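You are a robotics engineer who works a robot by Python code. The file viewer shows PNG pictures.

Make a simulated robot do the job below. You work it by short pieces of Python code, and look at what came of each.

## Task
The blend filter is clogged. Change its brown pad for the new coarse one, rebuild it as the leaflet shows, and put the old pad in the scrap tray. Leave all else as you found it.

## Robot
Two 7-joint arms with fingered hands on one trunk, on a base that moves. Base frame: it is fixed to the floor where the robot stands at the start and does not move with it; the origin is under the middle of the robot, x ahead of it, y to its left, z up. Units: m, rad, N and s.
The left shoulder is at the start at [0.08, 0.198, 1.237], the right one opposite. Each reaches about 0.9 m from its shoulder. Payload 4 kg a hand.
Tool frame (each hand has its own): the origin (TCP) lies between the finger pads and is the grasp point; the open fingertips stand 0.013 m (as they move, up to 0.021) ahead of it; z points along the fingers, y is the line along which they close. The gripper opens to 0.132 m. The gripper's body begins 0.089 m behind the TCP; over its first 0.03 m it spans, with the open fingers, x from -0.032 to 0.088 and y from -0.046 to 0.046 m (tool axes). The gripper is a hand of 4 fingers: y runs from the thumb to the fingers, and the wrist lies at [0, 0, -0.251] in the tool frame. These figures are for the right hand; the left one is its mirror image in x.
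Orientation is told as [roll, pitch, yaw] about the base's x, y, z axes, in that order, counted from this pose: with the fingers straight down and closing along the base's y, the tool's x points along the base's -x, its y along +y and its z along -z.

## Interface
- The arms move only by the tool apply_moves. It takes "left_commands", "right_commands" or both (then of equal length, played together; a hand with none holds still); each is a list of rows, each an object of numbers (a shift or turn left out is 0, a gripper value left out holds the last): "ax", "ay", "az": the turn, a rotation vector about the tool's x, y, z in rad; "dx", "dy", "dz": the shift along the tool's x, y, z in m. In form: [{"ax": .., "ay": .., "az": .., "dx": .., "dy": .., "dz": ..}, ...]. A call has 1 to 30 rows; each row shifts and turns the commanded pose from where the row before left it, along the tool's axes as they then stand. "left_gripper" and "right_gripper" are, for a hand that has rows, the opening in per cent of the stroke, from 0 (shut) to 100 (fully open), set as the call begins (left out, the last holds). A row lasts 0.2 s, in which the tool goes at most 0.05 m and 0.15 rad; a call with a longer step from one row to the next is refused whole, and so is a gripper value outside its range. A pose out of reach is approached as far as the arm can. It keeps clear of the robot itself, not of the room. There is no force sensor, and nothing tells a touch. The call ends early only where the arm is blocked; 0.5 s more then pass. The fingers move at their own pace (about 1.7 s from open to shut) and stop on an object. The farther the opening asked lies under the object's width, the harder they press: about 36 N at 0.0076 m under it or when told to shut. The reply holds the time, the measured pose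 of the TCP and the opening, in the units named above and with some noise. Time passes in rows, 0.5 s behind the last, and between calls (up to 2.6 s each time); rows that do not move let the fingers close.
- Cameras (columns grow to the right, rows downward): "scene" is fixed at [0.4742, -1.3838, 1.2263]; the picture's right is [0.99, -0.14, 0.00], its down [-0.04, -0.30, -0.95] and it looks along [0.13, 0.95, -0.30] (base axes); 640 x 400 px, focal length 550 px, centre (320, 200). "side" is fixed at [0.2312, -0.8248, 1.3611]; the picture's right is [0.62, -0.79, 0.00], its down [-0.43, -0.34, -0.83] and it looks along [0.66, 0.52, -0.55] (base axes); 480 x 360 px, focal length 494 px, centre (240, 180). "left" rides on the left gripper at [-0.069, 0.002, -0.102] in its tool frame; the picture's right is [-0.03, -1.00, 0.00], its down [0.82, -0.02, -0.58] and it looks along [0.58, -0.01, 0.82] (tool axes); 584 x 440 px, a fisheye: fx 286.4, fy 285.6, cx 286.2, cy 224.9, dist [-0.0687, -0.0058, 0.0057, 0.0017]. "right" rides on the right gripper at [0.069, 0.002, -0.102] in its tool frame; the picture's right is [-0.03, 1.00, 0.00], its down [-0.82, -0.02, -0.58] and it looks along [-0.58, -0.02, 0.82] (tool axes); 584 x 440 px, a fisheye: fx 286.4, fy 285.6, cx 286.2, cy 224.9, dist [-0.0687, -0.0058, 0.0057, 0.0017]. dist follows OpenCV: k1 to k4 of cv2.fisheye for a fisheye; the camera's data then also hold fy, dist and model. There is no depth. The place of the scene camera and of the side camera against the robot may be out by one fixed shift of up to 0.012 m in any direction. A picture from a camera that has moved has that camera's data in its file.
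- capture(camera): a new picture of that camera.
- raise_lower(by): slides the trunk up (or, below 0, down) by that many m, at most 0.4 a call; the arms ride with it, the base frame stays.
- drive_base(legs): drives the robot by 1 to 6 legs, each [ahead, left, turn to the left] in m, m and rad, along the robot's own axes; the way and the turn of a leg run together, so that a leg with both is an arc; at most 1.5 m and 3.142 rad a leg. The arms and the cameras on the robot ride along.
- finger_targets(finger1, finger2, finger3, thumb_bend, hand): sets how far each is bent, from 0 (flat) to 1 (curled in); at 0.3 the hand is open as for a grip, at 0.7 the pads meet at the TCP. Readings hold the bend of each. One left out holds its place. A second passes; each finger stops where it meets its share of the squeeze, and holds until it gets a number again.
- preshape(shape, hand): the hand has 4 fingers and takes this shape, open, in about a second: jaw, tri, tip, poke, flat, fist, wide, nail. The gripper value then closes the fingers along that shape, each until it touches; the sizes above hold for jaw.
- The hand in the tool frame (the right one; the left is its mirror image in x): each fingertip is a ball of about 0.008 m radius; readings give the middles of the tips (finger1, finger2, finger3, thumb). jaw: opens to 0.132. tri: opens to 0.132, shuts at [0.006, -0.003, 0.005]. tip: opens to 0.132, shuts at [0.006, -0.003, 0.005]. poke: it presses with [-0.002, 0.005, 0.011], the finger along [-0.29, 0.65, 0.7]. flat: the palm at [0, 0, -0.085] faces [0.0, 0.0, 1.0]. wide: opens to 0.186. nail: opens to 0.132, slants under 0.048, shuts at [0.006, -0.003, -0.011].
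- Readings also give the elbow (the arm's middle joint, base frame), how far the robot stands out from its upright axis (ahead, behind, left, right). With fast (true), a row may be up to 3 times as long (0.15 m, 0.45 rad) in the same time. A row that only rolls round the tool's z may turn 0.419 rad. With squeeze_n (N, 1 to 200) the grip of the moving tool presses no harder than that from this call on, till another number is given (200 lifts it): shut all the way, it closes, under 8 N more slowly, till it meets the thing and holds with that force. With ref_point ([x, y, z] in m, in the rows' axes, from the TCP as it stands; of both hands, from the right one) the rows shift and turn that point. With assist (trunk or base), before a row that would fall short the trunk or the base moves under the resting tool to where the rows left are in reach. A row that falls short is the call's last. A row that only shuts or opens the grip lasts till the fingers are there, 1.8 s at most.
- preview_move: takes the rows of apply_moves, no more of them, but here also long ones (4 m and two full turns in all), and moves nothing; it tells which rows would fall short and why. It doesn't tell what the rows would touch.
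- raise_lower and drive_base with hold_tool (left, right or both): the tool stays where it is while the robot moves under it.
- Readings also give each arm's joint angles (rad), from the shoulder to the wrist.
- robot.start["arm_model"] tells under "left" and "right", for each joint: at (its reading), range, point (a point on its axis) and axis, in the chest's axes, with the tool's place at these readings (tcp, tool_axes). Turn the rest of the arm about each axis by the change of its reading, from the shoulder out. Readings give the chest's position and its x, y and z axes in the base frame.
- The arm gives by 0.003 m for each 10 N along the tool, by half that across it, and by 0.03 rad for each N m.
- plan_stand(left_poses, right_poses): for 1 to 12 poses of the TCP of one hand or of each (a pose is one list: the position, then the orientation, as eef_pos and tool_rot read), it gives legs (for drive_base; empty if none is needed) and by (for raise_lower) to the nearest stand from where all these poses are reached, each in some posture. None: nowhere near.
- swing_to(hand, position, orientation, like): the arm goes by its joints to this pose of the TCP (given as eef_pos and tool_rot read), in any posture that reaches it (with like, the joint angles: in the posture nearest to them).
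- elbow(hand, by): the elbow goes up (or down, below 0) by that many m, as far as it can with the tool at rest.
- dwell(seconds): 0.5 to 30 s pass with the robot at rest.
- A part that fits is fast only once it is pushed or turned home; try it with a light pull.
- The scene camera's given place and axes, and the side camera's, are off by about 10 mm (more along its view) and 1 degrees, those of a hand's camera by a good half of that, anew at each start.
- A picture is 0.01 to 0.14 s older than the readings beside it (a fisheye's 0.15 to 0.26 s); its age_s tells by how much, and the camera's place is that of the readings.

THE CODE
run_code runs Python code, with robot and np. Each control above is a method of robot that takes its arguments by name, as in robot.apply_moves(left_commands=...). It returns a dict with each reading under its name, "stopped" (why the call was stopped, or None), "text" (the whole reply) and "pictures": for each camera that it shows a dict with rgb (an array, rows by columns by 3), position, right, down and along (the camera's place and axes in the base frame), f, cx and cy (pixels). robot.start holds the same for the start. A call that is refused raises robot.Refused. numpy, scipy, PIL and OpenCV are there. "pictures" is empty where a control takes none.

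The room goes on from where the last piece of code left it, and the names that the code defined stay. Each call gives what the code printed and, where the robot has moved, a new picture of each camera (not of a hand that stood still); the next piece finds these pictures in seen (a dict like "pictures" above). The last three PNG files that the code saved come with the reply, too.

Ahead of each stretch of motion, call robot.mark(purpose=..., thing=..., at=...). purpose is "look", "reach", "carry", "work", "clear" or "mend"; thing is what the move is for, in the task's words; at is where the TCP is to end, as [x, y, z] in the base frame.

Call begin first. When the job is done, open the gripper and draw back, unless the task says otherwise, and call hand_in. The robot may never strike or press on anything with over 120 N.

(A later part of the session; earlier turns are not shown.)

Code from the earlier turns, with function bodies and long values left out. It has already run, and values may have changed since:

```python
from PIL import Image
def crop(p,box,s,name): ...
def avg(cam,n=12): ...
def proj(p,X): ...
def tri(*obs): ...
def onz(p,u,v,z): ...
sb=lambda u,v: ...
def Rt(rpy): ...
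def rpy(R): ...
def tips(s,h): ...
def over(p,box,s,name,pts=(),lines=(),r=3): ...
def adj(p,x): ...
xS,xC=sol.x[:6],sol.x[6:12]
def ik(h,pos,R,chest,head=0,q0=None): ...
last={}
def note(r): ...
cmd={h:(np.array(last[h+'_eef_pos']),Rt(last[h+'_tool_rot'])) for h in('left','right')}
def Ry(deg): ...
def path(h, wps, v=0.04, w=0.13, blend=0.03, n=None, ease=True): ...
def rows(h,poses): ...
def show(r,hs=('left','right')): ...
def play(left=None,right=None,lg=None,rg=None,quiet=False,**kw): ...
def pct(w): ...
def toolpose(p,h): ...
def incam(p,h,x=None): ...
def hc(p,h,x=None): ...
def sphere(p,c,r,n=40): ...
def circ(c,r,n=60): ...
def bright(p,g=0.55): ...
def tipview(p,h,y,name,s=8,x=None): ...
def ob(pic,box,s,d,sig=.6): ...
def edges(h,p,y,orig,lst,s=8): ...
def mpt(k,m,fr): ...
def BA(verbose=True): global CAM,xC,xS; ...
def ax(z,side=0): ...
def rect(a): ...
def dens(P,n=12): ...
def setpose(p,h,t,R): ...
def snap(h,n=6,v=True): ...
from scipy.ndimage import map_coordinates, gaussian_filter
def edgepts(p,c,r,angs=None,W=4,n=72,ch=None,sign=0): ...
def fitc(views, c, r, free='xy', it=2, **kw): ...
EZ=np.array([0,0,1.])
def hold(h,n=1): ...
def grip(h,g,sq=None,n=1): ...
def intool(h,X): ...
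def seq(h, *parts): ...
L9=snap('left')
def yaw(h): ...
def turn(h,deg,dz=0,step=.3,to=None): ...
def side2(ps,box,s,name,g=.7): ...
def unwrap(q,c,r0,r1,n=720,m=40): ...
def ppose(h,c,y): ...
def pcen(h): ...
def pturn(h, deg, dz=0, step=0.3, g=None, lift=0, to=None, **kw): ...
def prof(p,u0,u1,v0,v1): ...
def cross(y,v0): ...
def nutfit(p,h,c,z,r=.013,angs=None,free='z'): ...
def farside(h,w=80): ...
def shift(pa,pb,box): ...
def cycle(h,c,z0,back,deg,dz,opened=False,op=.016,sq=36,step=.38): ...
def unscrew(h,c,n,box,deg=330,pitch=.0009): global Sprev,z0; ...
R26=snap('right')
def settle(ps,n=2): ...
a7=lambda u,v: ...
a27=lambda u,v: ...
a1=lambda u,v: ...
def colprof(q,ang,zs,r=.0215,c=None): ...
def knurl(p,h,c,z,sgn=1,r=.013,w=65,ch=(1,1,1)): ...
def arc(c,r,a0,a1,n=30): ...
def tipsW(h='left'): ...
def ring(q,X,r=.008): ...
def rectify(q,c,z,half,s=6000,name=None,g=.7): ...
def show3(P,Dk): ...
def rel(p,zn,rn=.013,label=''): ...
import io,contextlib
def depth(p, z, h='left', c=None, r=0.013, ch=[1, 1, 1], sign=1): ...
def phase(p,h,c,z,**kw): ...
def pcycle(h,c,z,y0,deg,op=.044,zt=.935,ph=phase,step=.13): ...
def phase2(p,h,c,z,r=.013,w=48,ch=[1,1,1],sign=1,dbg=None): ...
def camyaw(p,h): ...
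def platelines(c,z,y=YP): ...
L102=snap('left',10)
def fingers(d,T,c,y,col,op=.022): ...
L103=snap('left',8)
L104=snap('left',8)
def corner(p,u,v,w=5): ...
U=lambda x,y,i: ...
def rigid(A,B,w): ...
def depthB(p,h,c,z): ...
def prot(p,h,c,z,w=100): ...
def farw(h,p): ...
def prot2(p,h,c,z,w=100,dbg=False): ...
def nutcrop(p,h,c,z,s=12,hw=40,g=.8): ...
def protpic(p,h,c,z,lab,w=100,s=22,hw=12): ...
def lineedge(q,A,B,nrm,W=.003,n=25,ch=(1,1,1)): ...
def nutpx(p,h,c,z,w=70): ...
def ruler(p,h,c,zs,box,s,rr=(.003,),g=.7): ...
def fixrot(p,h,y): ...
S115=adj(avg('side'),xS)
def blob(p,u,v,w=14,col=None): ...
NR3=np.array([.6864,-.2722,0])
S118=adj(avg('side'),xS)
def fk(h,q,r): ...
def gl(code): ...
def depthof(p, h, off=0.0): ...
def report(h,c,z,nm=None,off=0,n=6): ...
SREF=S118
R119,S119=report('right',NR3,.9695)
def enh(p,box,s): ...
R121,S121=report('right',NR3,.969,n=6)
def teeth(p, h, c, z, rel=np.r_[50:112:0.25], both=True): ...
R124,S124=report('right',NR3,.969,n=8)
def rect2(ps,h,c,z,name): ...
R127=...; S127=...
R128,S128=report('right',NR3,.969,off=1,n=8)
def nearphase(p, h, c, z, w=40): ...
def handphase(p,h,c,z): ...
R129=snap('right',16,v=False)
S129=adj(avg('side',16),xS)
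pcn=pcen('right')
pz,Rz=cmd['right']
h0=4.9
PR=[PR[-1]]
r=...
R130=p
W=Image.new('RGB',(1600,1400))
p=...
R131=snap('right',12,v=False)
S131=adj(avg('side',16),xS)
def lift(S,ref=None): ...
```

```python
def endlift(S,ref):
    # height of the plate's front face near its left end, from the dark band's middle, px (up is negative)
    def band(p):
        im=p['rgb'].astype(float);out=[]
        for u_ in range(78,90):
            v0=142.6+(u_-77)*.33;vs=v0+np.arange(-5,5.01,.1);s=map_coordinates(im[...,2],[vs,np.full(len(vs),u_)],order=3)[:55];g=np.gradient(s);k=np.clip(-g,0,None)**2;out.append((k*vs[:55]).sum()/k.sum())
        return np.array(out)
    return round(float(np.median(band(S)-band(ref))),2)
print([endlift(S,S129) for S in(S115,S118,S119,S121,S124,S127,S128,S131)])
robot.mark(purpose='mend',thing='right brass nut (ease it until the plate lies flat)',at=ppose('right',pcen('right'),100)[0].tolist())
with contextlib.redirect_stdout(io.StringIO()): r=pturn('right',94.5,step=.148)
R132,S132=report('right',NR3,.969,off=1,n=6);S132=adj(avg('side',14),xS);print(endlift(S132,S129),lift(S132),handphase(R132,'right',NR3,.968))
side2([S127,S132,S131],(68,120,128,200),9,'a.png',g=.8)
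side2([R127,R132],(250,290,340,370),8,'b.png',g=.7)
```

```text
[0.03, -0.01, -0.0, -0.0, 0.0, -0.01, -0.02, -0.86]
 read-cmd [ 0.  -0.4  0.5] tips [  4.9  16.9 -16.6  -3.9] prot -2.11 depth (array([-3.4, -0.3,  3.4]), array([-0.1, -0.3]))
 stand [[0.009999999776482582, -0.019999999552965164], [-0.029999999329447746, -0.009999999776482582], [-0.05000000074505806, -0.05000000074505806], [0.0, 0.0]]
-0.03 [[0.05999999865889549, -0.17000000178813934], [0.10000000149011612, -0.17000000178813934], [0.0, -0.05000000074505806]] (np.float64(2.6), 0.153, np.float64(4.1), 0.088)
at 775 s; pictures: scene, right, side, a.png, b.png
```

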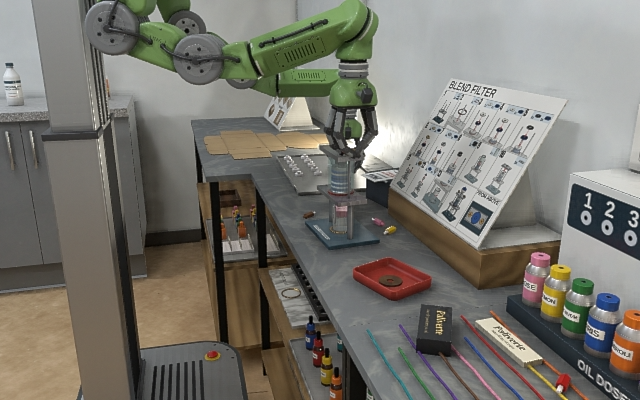

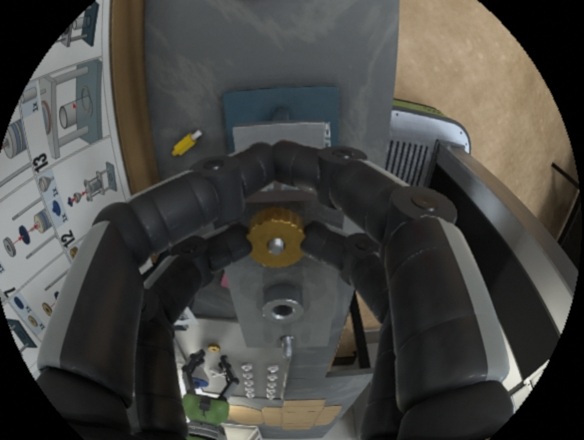

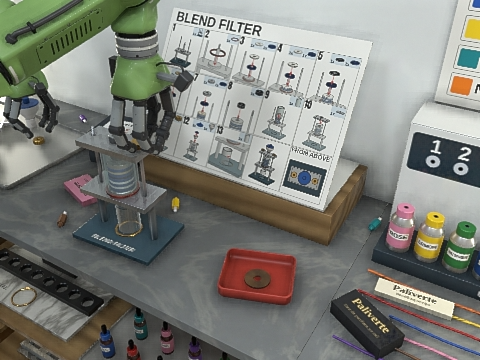

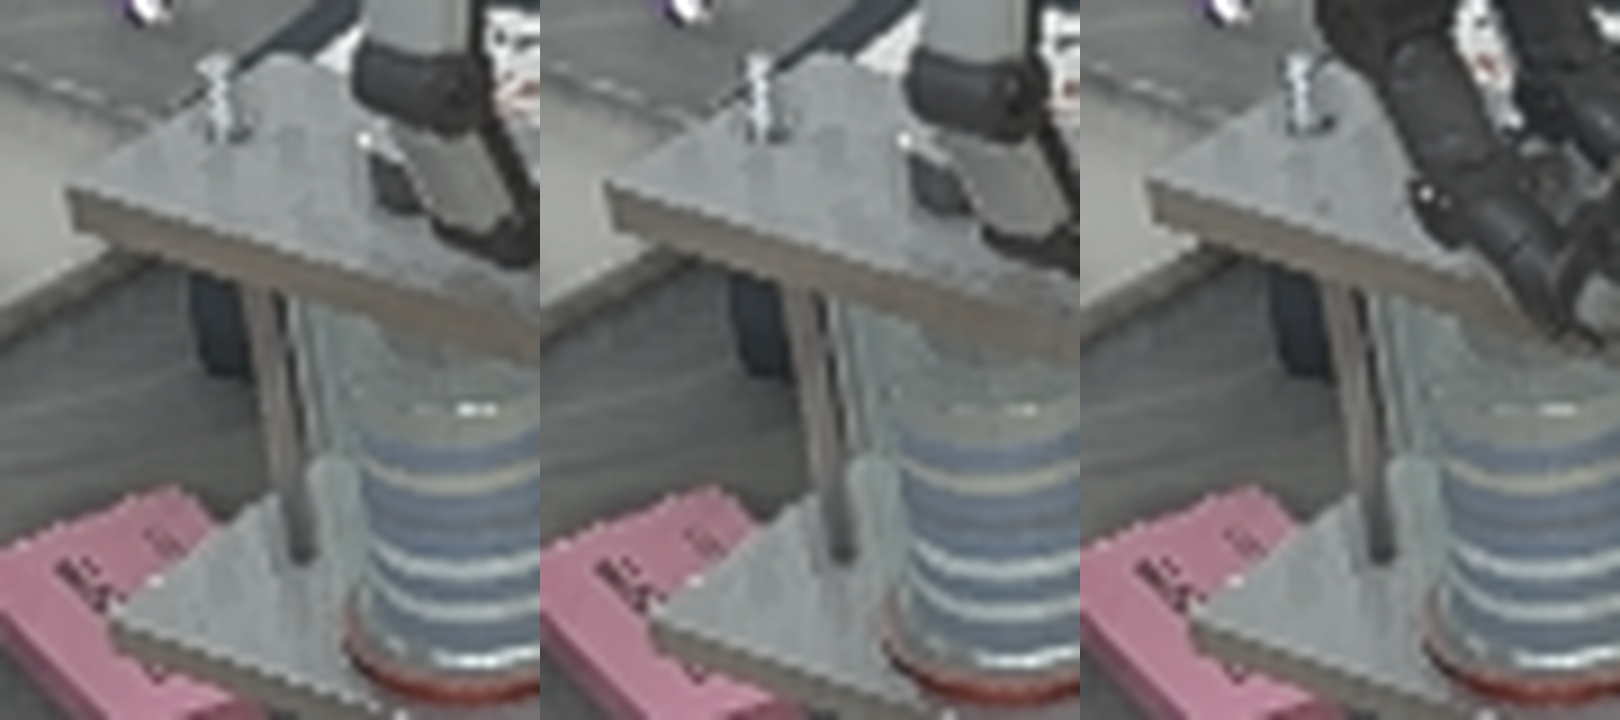

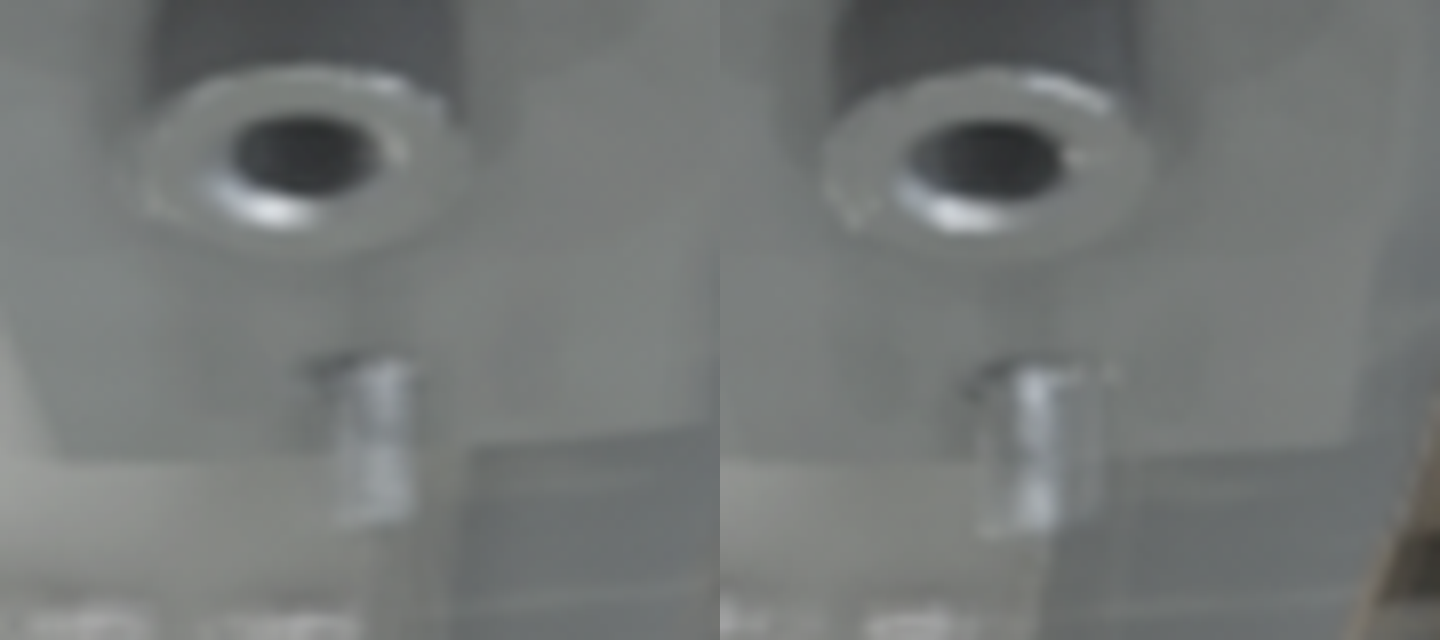

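```python
qq=hc(R129,'right');tipL=onz(qq,440+292/8-.5,130+768/8-.5,.969+.0036);tipR=onz(*nutpx(R129,'right',NR3,.969,w=56),.969);print(tipL,tipR,tipL-tipR)
NL3=(NR3+(tipL-tipR))*[1,1,0]+[.002,.001,0];print(NL3)
N1=np.array([.7645,.2057,0]);WATCH2=np.array([.705,-.39,.975])
pz,Rz=cmd['right']
pr=[(pz,Rz)]+path('right',[(pz+EZ*.012+[.002,-.012,0],None),(WATCH2+[-.004,.03,.008],None),(WATCH2,None)],v=.025,blend=.02)
pl=path('left',[(N1+EZ*.7765,None)],v=.008,n=len(pr)-1)
robot.mark(purpose='mend',thing='left brass nut (pick it up from the parts tray)',at=(N1+EZ*.7765).tolist())
r=play(left=settle(pl,2),right=pr,lg=pct(.025),rg=pct(.033));L133=snap('left',6)
x=nutfit(L133,'left',N1,.7724,angs=farside('left',100),free='xyz');print(intool('left',x),depthof(L133,'left'))
R133=snap('right',6);S133=adj(avg('side',8),xS);print(endlift(S133,S129),shift(SREF,S133,(140,180,170,215)))
side2([L103,L133],(220,150,350,280),6,'a.png',g=.8)
```

```text
[ 0.6673 -0.1782  0.9726] [ 0.6866 -0.2721  0.969 ] [-0.0193  0.0939  0.0036]
[ 0.6691 -0.1773  0.    ]
t 777.8 stopped None chest [0.2116, -0.0375, 1.3642]
  left [0.7654, 0.2042, 0.7798] [0.0, 0.001, -1.714] w 0.0242 cmd [0.7645 0.2057 0.7765] q [-0.023, 0.4, 0.262, 0.803, 2.595, 1.765, 2.375]
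  right [0.706, -0.3909, 0.9764] [-0.003, -0.004, 1.742] w 0.0319 cmd [ 0.705 -0.39   0.975] q [0.496, -0.251, 1.419, 0.717, 2.234, 2.407, -1.482]
left cam-cmd [ 0.0003 -0.0002  0.004 ] read-cmd [ 0.0009 -0.0015  0.0033] mean [ 0.0003 -0.0002  0.0034] rot err [ 0.0004  0.0005 -0.004 ]
fit [0.7644 0.205  0.7738 0.013 ] n 51 med 0.09
[-0.0007 -0.      0.0027] (array([-0.7, -0. ,  2.7]), array([-0.1,  3.9]))
right cam-cmd [-0.0001 -0.0006  0.0019] read-cmd [ 0.001  -0.0009  0.0014] mean [ 0.0002 -0.0005  0.0012] rot err [ 0.0049 -0.0012 -0.003 ]
-0.15 [ 0.0587 -0.041 ]
at 778 s; pictures: scene, right, left, side, a.png
```

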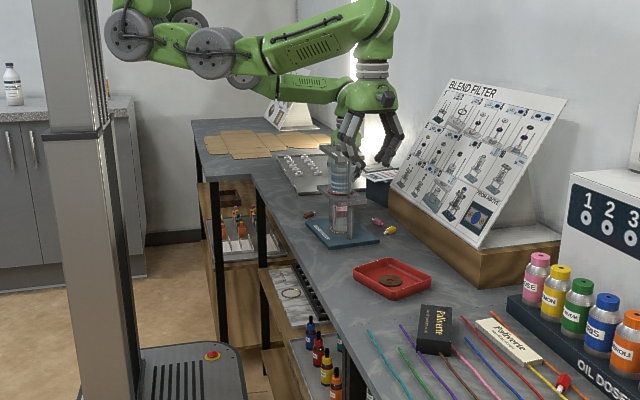

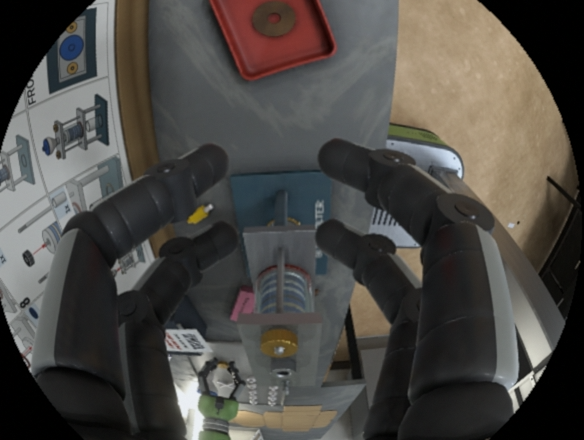

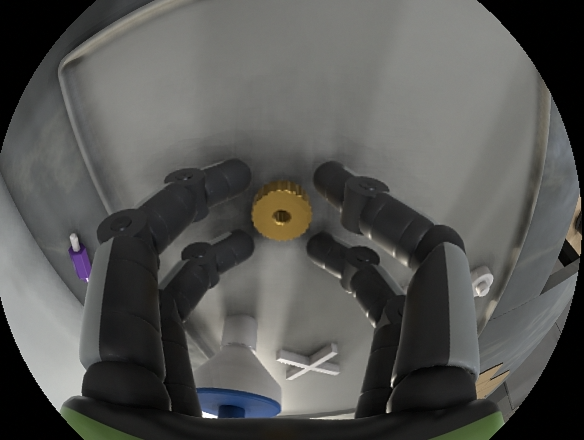

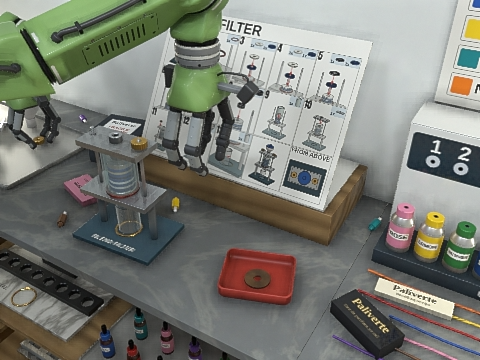

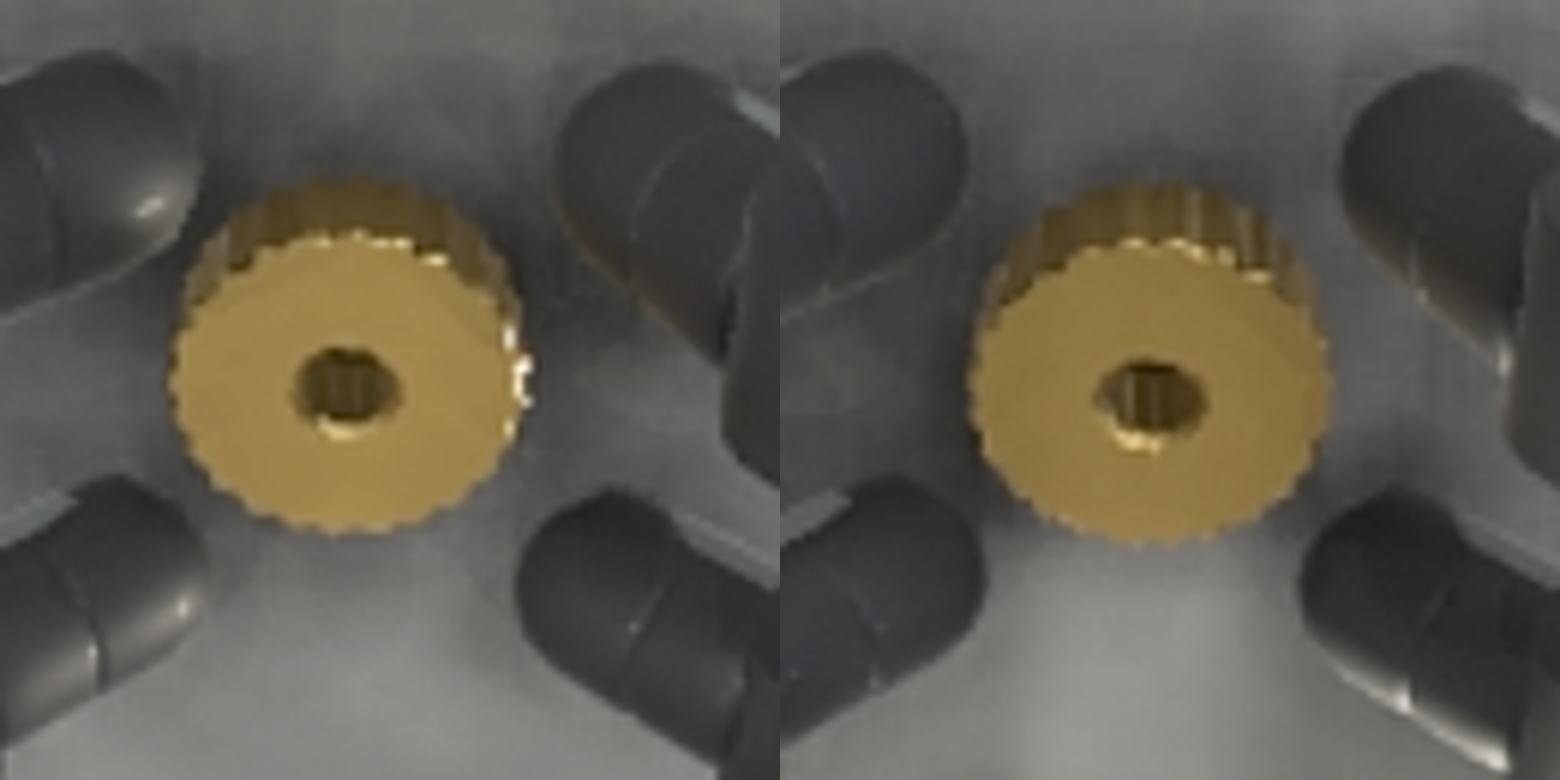

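```python
pz,Rz=cmd['left'];N1=np.array([.7644,.2053,0])
r=play(left=[(N1+EZ*.7755,Rz),(N1+EZ*.7748,Rz)]+[(N1+EZ*.7742,Rz)]*3,lg=0,squeeze_n=36)
L134=snap('left',3,v=False);dp=depthof(L134,'left');print(r['left_fingertips'],dp)
if dp[1][1]<2.0 and abs(dp[1][0])<1.5:
    PH=NL3+np.array([-.005,.030,.999])
    robot.mark(purpose='carry',thing='left brass nut',at=(NL3+EZ*.975).tolist())
    ps=seq('left',([(N1+EZ*.795,None)],dict(v=.010,ease=False)),([(N1+[-.02,-.01,.88],None),((.675,-.05,1.0),None),(PH,None)],dict(v=.042,blend=.07)))
    r=play(left=settle(ps,1));L135=snap('left',4);print(depthof(L135,'left'))
    crop(bright(L135,.8),(190,40,390,280),4.5,'a.png')
side2([L104,L134],(220,150,350,280),6,'b.png',g=.8)
```

```text
t 779.4 stopped None chest [0.2106, -0.037, 1.3645]
  left [0.7646, 0.206, 0.7777] [-0.001, -0.001, -1.714] w 0.0 cmd [0.7644 0.2053 0.7742] q [-0.023, 0.407, 0.255, 0.796, 2.601, 1.758, 2.379]
[[-0.0184, 0.0017, 0.0017], [0.0181, 0.0024, 0.003], [0.0173, -0.003, 0.0023], [-0.0184, -0.0035, 0.0035]] (array([0.3, 0.1, 0.6]), array([ 0.1, -0.1]))
t 783.3 stopped None chest [0.2106, -0.0384, 1.357]
  left [0.6645, -0.1481, 1.0025] [-0.001, 0.003, -1.714] w 0.0 cmd [ 0.6641 -0.1473  0.999 ] q [-0.773, 0.328, 0.709, 1.018, 1.864, 2.841, 2.396]
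left cam-cmd [-0.0011  0.0001  0.0045] read-cmd [ 0.0004 -0.0008  0.0035] mean [ 0.0005 -0.0002  0.0033] rot err [ 0.0022  0.0006 -0.0031]
(array([-1.2, -0.3, -1.7]), array([ 0.6, -0.5]))
at 783 s; pictures: scene, left, side, a.png, b.png
```

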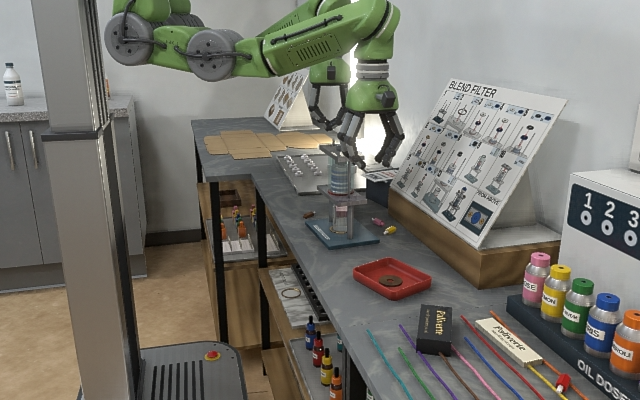

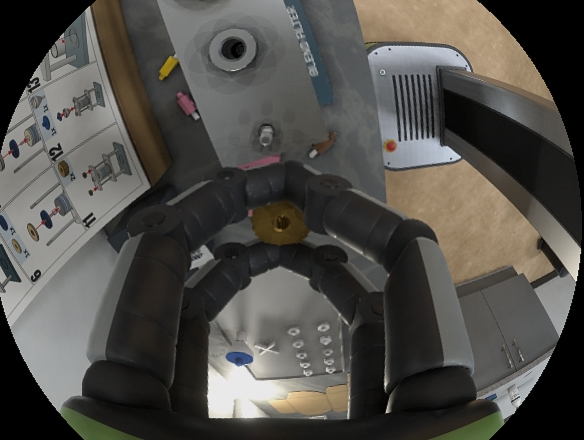

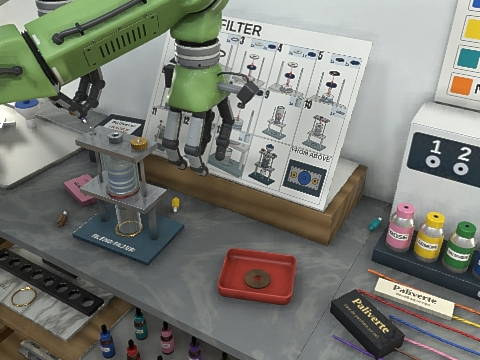

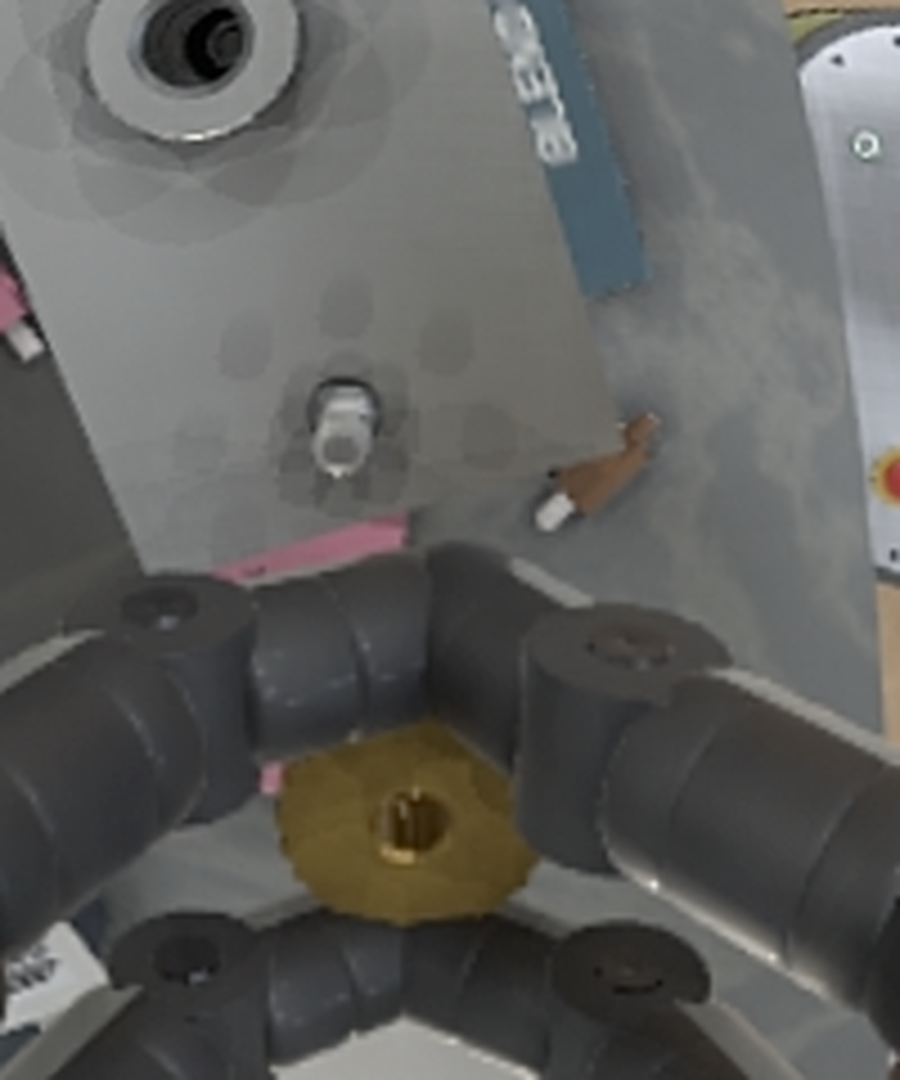

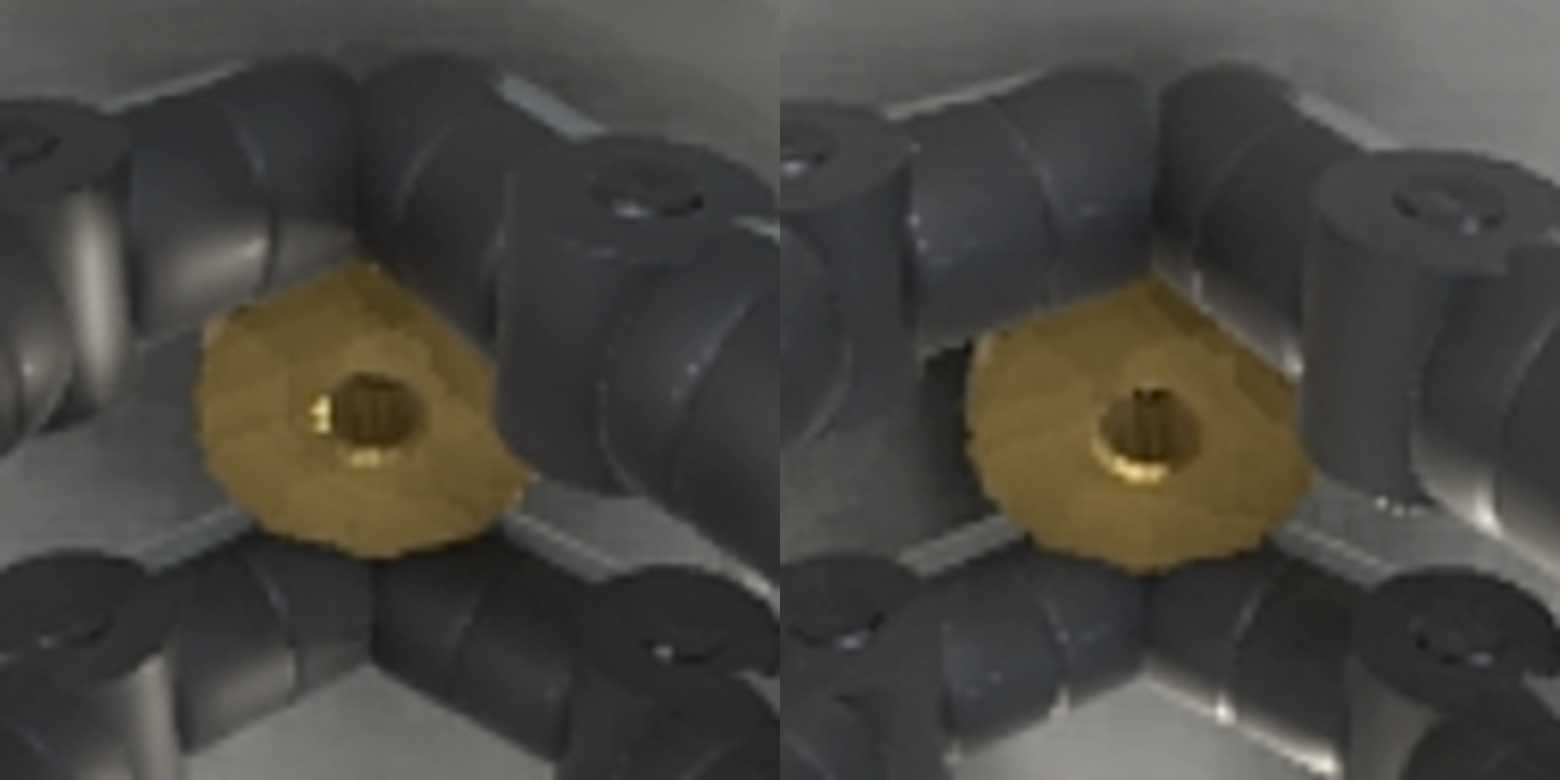

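```python
q=hc(L135,'left')
for z in(.969,.971,.973): print(z,onz(q,264.8,139.9,z),onz(q,190+345/4.5-.5,40+413/4.5-.5,z-.016))
q102=hc(L102,'left');x102=fitc([(q102,np.r_[0:360:5.])],np.array([.6708,-.2375,.967]),.0115,'xyz',W=3,it=3)
q9=hc(L9,'left')
cc=onz(q,190+194/4.5-.5,40+42/4.5-.5,.966);xc=fitc([(q,np.r_[0:360:5.])],cc,.0115,'xyz',W=3,it=3)
print(onz(q102,190+368/4-.5,60+268/4-.5,.9725))
hole=onz(q,190+412/4.5-.5,40+826/4.5-.5,cmd['left'][0][2]+.0005);print(intool('left',hole))
over(bright(q,.8),(195,10,295,160),6,'a.png',pts=[NL3+EZ*.971],lines=[circ(xc[:3],.0115)])
```

```text
0.969 [ 0.669  -0.1746  0.969 ] [ 0.6694 -0.1743  0.953 ]
0.971 [ 0.6688 -0.1752  0.971 ] [ 0.6692 -0.1749  0.955 ]
0.973 [ 0.6686 -0.1759  0.973 ] [ 0.669  -0.1755  0.957 ]
fit [ 0.6714 -0.2424  0.9623  0.0115] n 70 med 0.19
fit [ 0.6794 -0.2225  0.9596  0.0115] n 72 med 0.08
[ 0.6606 -0.1913  0.9725]
[ 0.0006 -0.     -0.0005]
at 783 s; pictures: a.png
```

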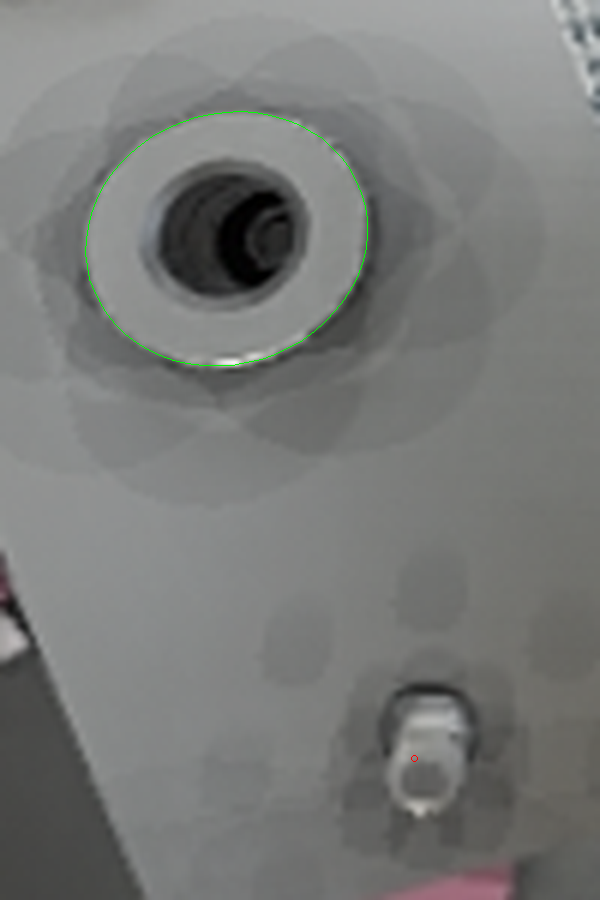

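```python
NL3=np.array([.6688,-.1754,0]);AX3=np.array([.6787,-.2225,0])
robot.mark(purpose='carry',thing='left brass nut',at=(NL3+EZ*.9745).tolist())
ps=seq('left',([(NL3+EZ*.993,None),(NL3+EZ*.988,None)],dict(v=.012,blend=.004)),([(NL3+EZ*.9745,None)],dict(v=.0035,ease=False)))
r=play(left=settle(ps,1));L136,S136=report('left',NL3,.9745,n=4)
W=Image.new('RGB',(1600,700))
for i,p in enumerate((L135,L136)): W.paste(enh(p,(242,188,322,258),10),(800*(i%2),700*(i//2)))
W.save('a.png')
```

```text
t 785.3 stopped None chest [0.2115, -0.0403, 1.3584]
  left [0.6685, -0.1774, 0.9769] [-0.001, 0.001, -1.714] w 0.0 cmd [ 0.6688 -0.1754  0.9745] q [-0.808, 0.466, 0.466, 1.059, 2.047, 2.637, 2.615]
 read-cmd [-0.3 -2.   2.4] tips [ 1.7  2.4 -3.  -3.7] prot 5.6 depth (array([-2.3, -0.4, -3.2]), array([-0.8, -0.8]))
 stand [[0.11999999731779099, 0.14000000059604645], [-0.07999999821186066, -0.05000000074505806], [-0.49000000953674316, -0.15000000596046448], [0.029999999329447746, 0.019999999552965164]]
at 785 s; pictures: scene, left, side, a.png
```

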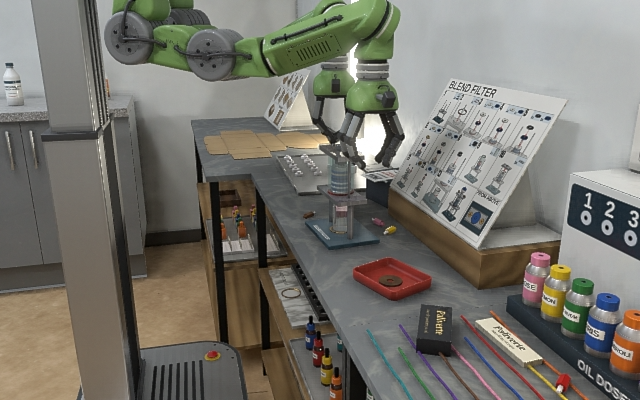

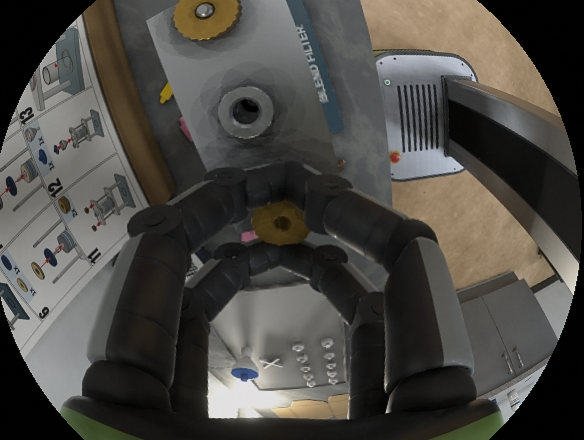

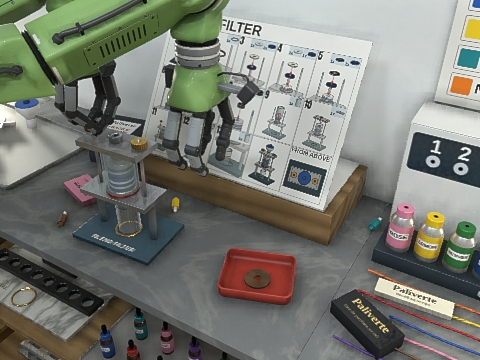

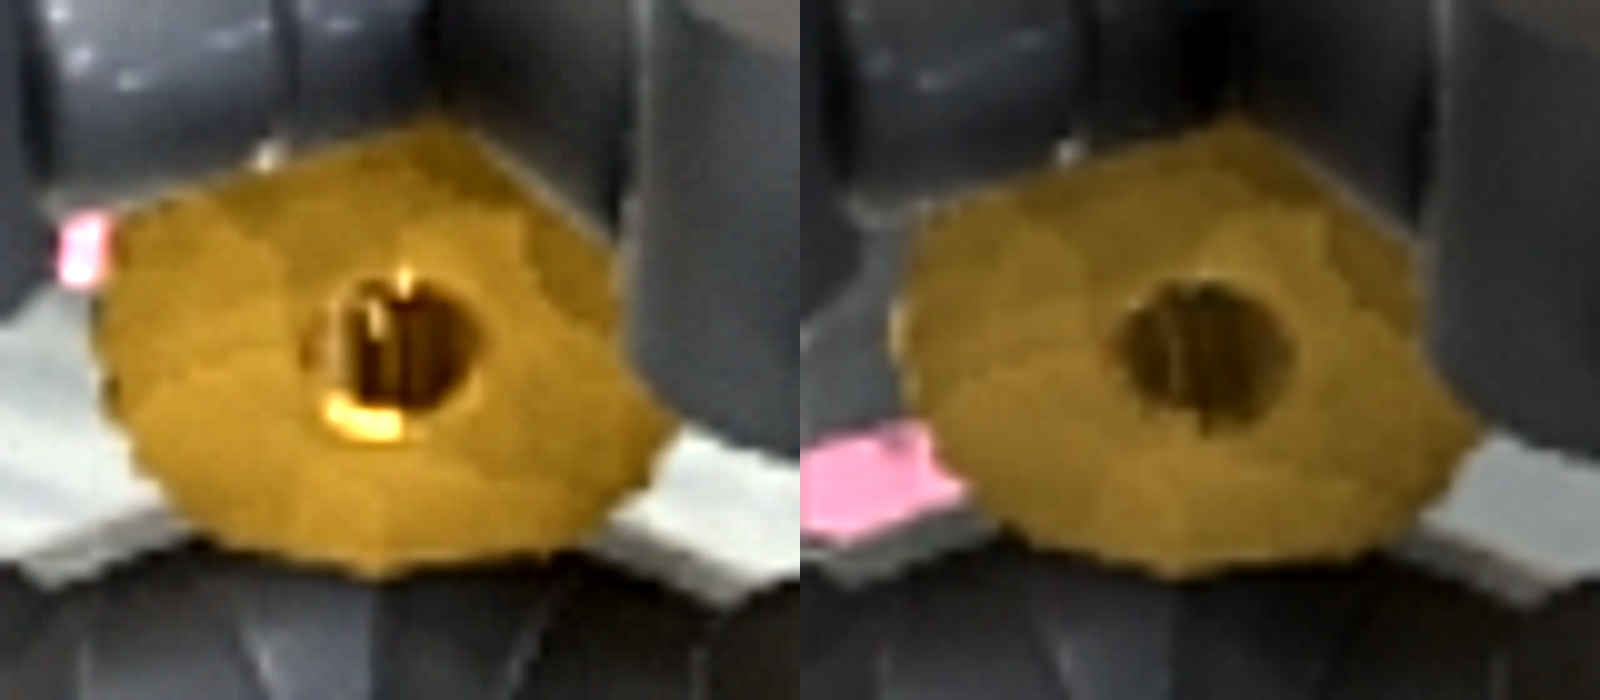

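```python
q=hc(L136,'left')
c_=onz(q,205,11,.968);xr=fitc([(q,np.r_[0:181:4.])],c_,.013,'xyz',W=4,ch=[1,0,-1],sign=-1,it=3)
xc=fitc([(q,np.r_[0:360:5.])],onz(q,246,113,.965),.011,'xyz',W=3,it=3)
xc5=fitc([(hc(L135,'left'),np.r_[0:360:5.])],AX3+EZ*.965,.011,'xyz',W=3,it=3)
print(tri((q,*proj(q,xc[:3])[0]),(hc(L135,'left'),*proj(hc(L135,'left'),xc5[:3])[0])))
R136=snap('right',3,v=False)
a_=over(bright(q,.8),(170,0,330,160),5,None,lines=[circ(xr[:3],.013),circ(xc[:3],.011)]);b_=over(bright(R136,.7),(240,320,330,410),8.8,None);c_=over(bright(S136,.8),(65,100,135,170),11.4,None)
W=Image.new('RGB',(1600,800));W.paste(a_,(0,0));W.paste(b_,(800,0));W.save('a.png');c_.save('b.png')
```

```text
fit [ 0.6872 -0.2691  0.9652  0.013 ] n 46 med 0.11
fit [ 0.6775 -0.2221  0.9653  0.011 ] n 72 med 0.13
fit [ 0.6783 -0.2222  0.9657  0.011 ] n 72 med 0.07
(array([ 0.6779, -0.2222,  0.9657]), [0.0005, 0.0005])
at 785 s; pictures: a.png, b.png
```

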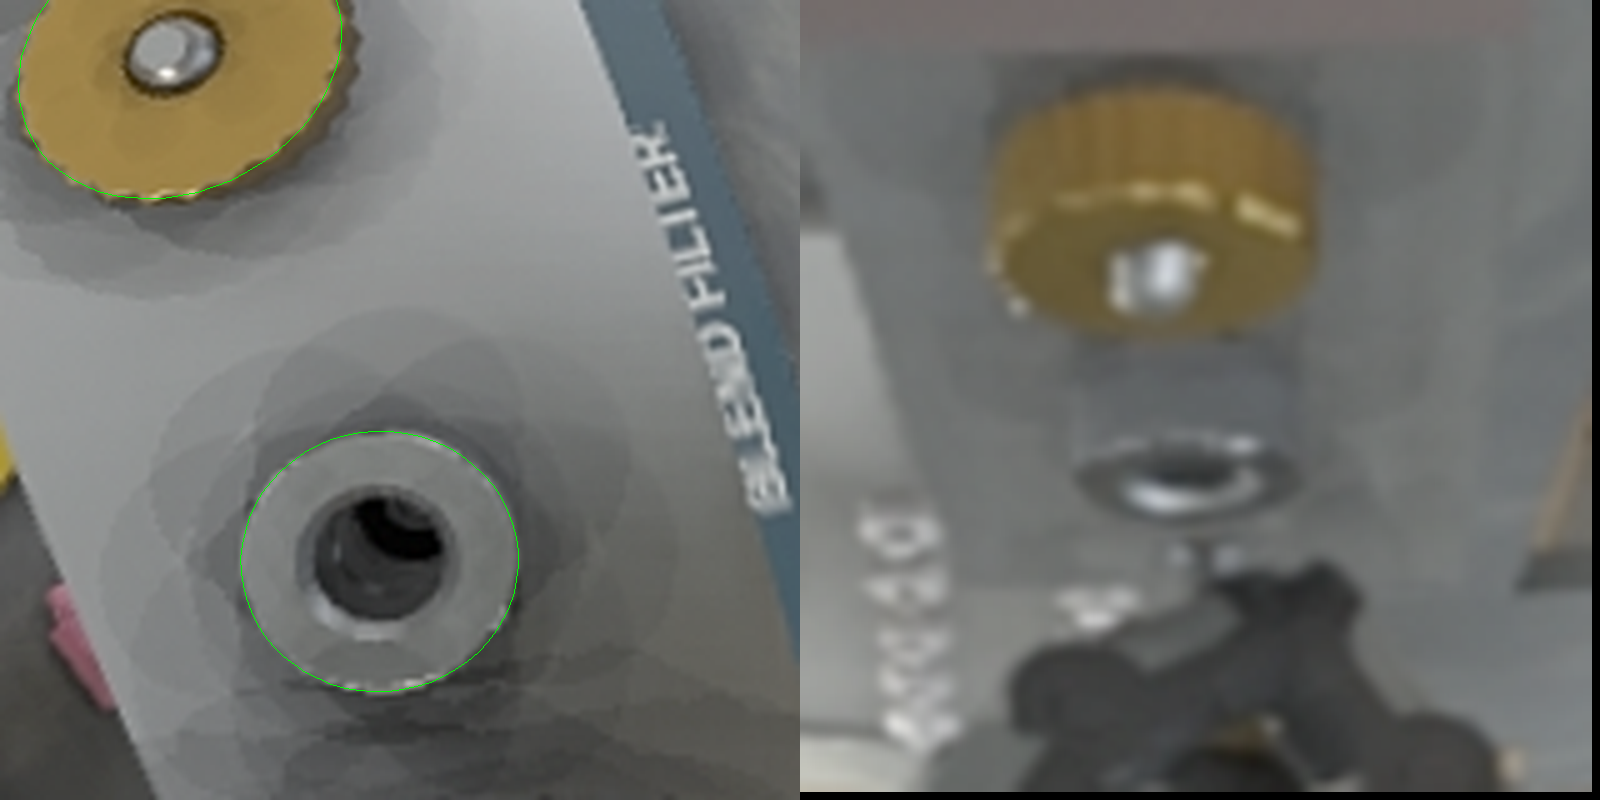

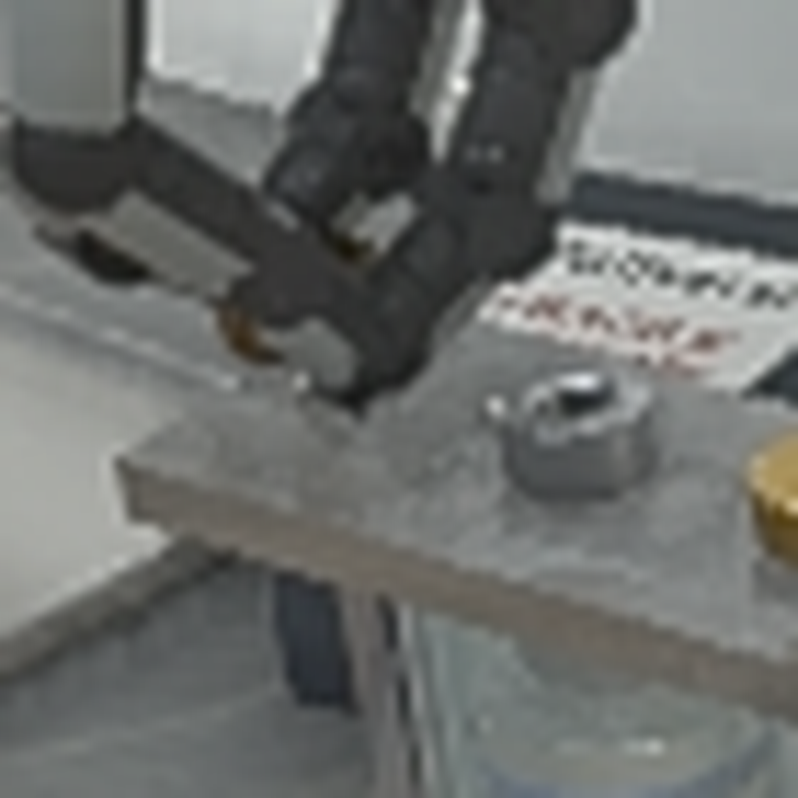

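```python
NL3=np.array([.6684,-.1753,0])
r=play(left=settle(path('left',[(NL3+EZ*.9700,None)],v=.0025,ease=False),1),quiet=True);L137,S137=report('left',NL3,.970,n=4)
q=hc(L137,'left');xc=fitc([(q,np.r_[0:360:5.])],onz(q,246,117,.965),.011,'xyz',W=4,it=3)
W=Image.new('RGB',(1600,700))
for i,p in enumerate((L136,L137)): W.paste(enh(p,(242,188,322,258),10),(800*(i%2),700*(i//2)))
W.save('a.png')
```

```text
read-cmd [-0.2 -2.6  2.5] tips [ 1.7  2.4 -3.  -3.5] prot -0.05 depth (array([-0.3, -0.1, -0.8]), array([ 0. , -1.1]))
 stand [[0.15000000596046448, 0.11999999731779099], [-0.07000000029802322, -0.03999999910593033], [-0.5199999809265137, -0.2199999988079071], [0.07000000029802322, 0.019999999552965164]]
fit [ 0.6778 -0.2218  0.9658  0.011 ] n 72 med 0.11
at 786 s; pictures: scene, left, side, a.png
```

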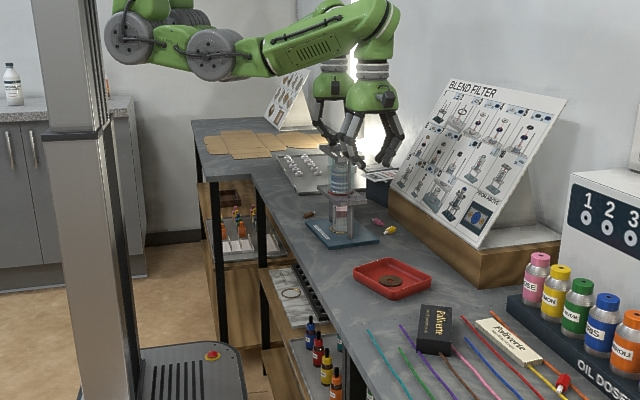

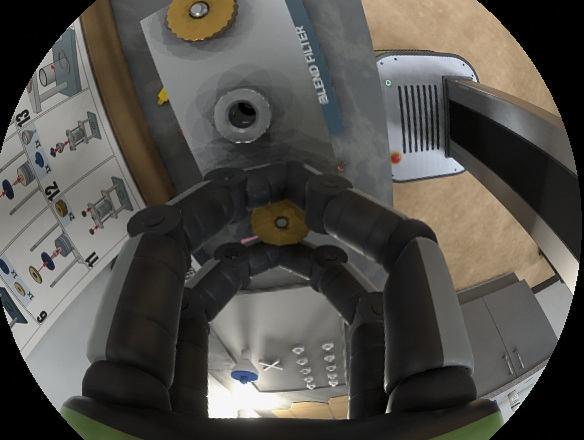

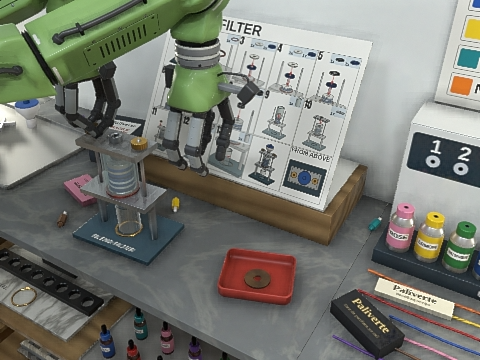

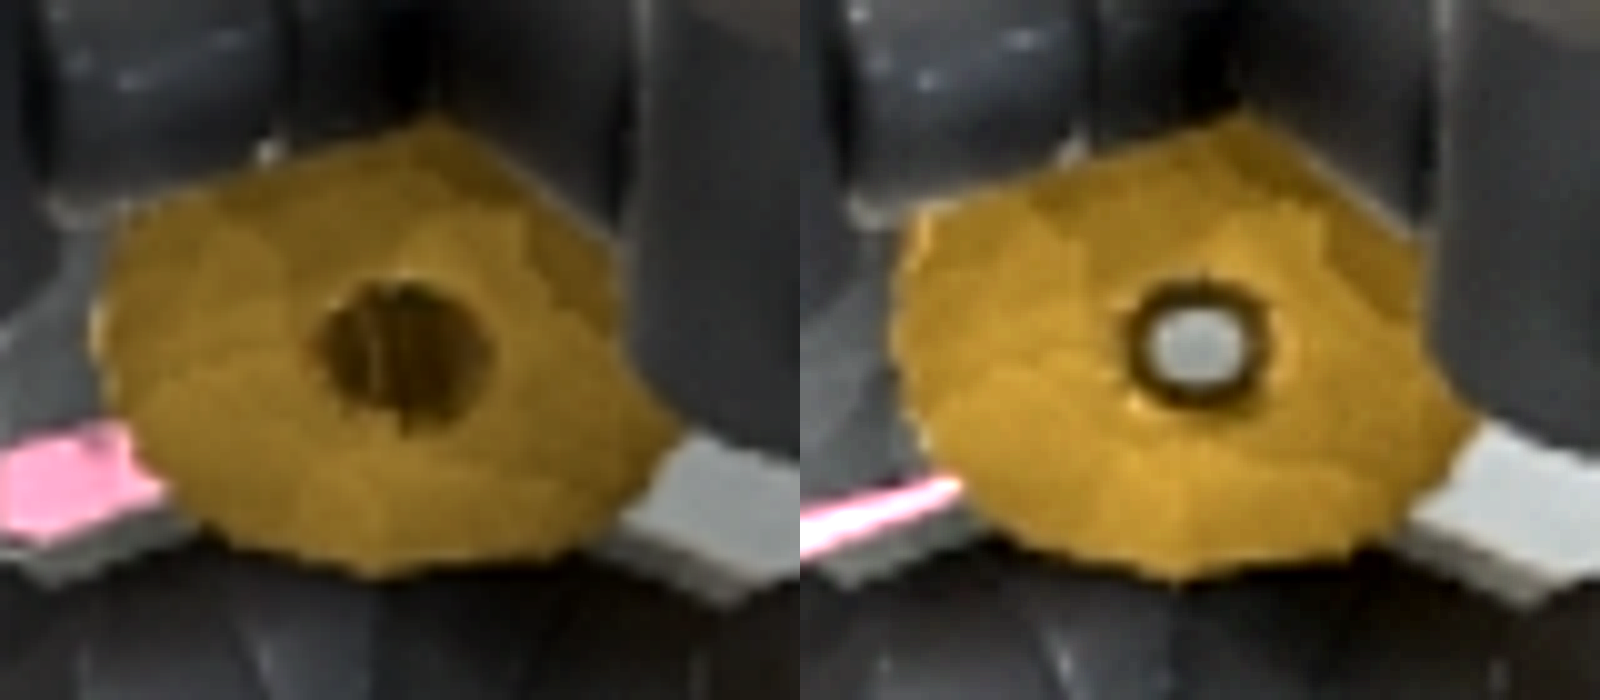

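```python
SREF=S137;rng=last["left joints allow a turn about the tool's z of"];print(np.degrees(rng))
robot.mark(purpose='work',thing='left brass nut',at=(NL3+EZ*.9693).tolist())
dg=min(327,np.degrees(rng[0])-3);print(dg)
r=play(left=settle(turn('left',-dg,dz=-.0007,step=.36),1));L138,S138=report('left',NL3,.970,n=4)
print(np.degrees(last["left joints allow a turn about the tool's z of"]))
W=Image.new('RGB',(1600,700))
for i,p in enumerate((L137,L138)): W.paste(enh(p,(242,188,322,258),10),(800*(i%2),700*(i//2)))
W.save('a.png')
```

```text
[339.9932 -30.023 ]
327
t 790.1 stopped None chest [0.2116, -0.0402, 1.3545]
  left [0.6674, -0.1774, 0.9736] [-0.006, -0.001, -1.14] w 0.0 cmd [ 0.6684 -0.1753  0.9693] q [-0.806, 0.283, 1.189, 0.26, 2.403, 2.145, -2.745]
 read-cmd [-1.  -2.1  4.3] tips [ 0.6  2.4 -3.  -3.5] prot 1.07 depth (array([-0.9, -0.4, -1.5]), array([-0.4, -1.1]))
 stand [[0.009999999776482582, 0.019999999552965164], [0.009999999776482582, 0.009999999776482582], [0.09000000357627869, 0.10999999940395355], [0.009999999776482582, -0.019999999552965164]]
[  19.9962 -359.9894]
at 790 s; pictures: scene, left, side, a.png
```

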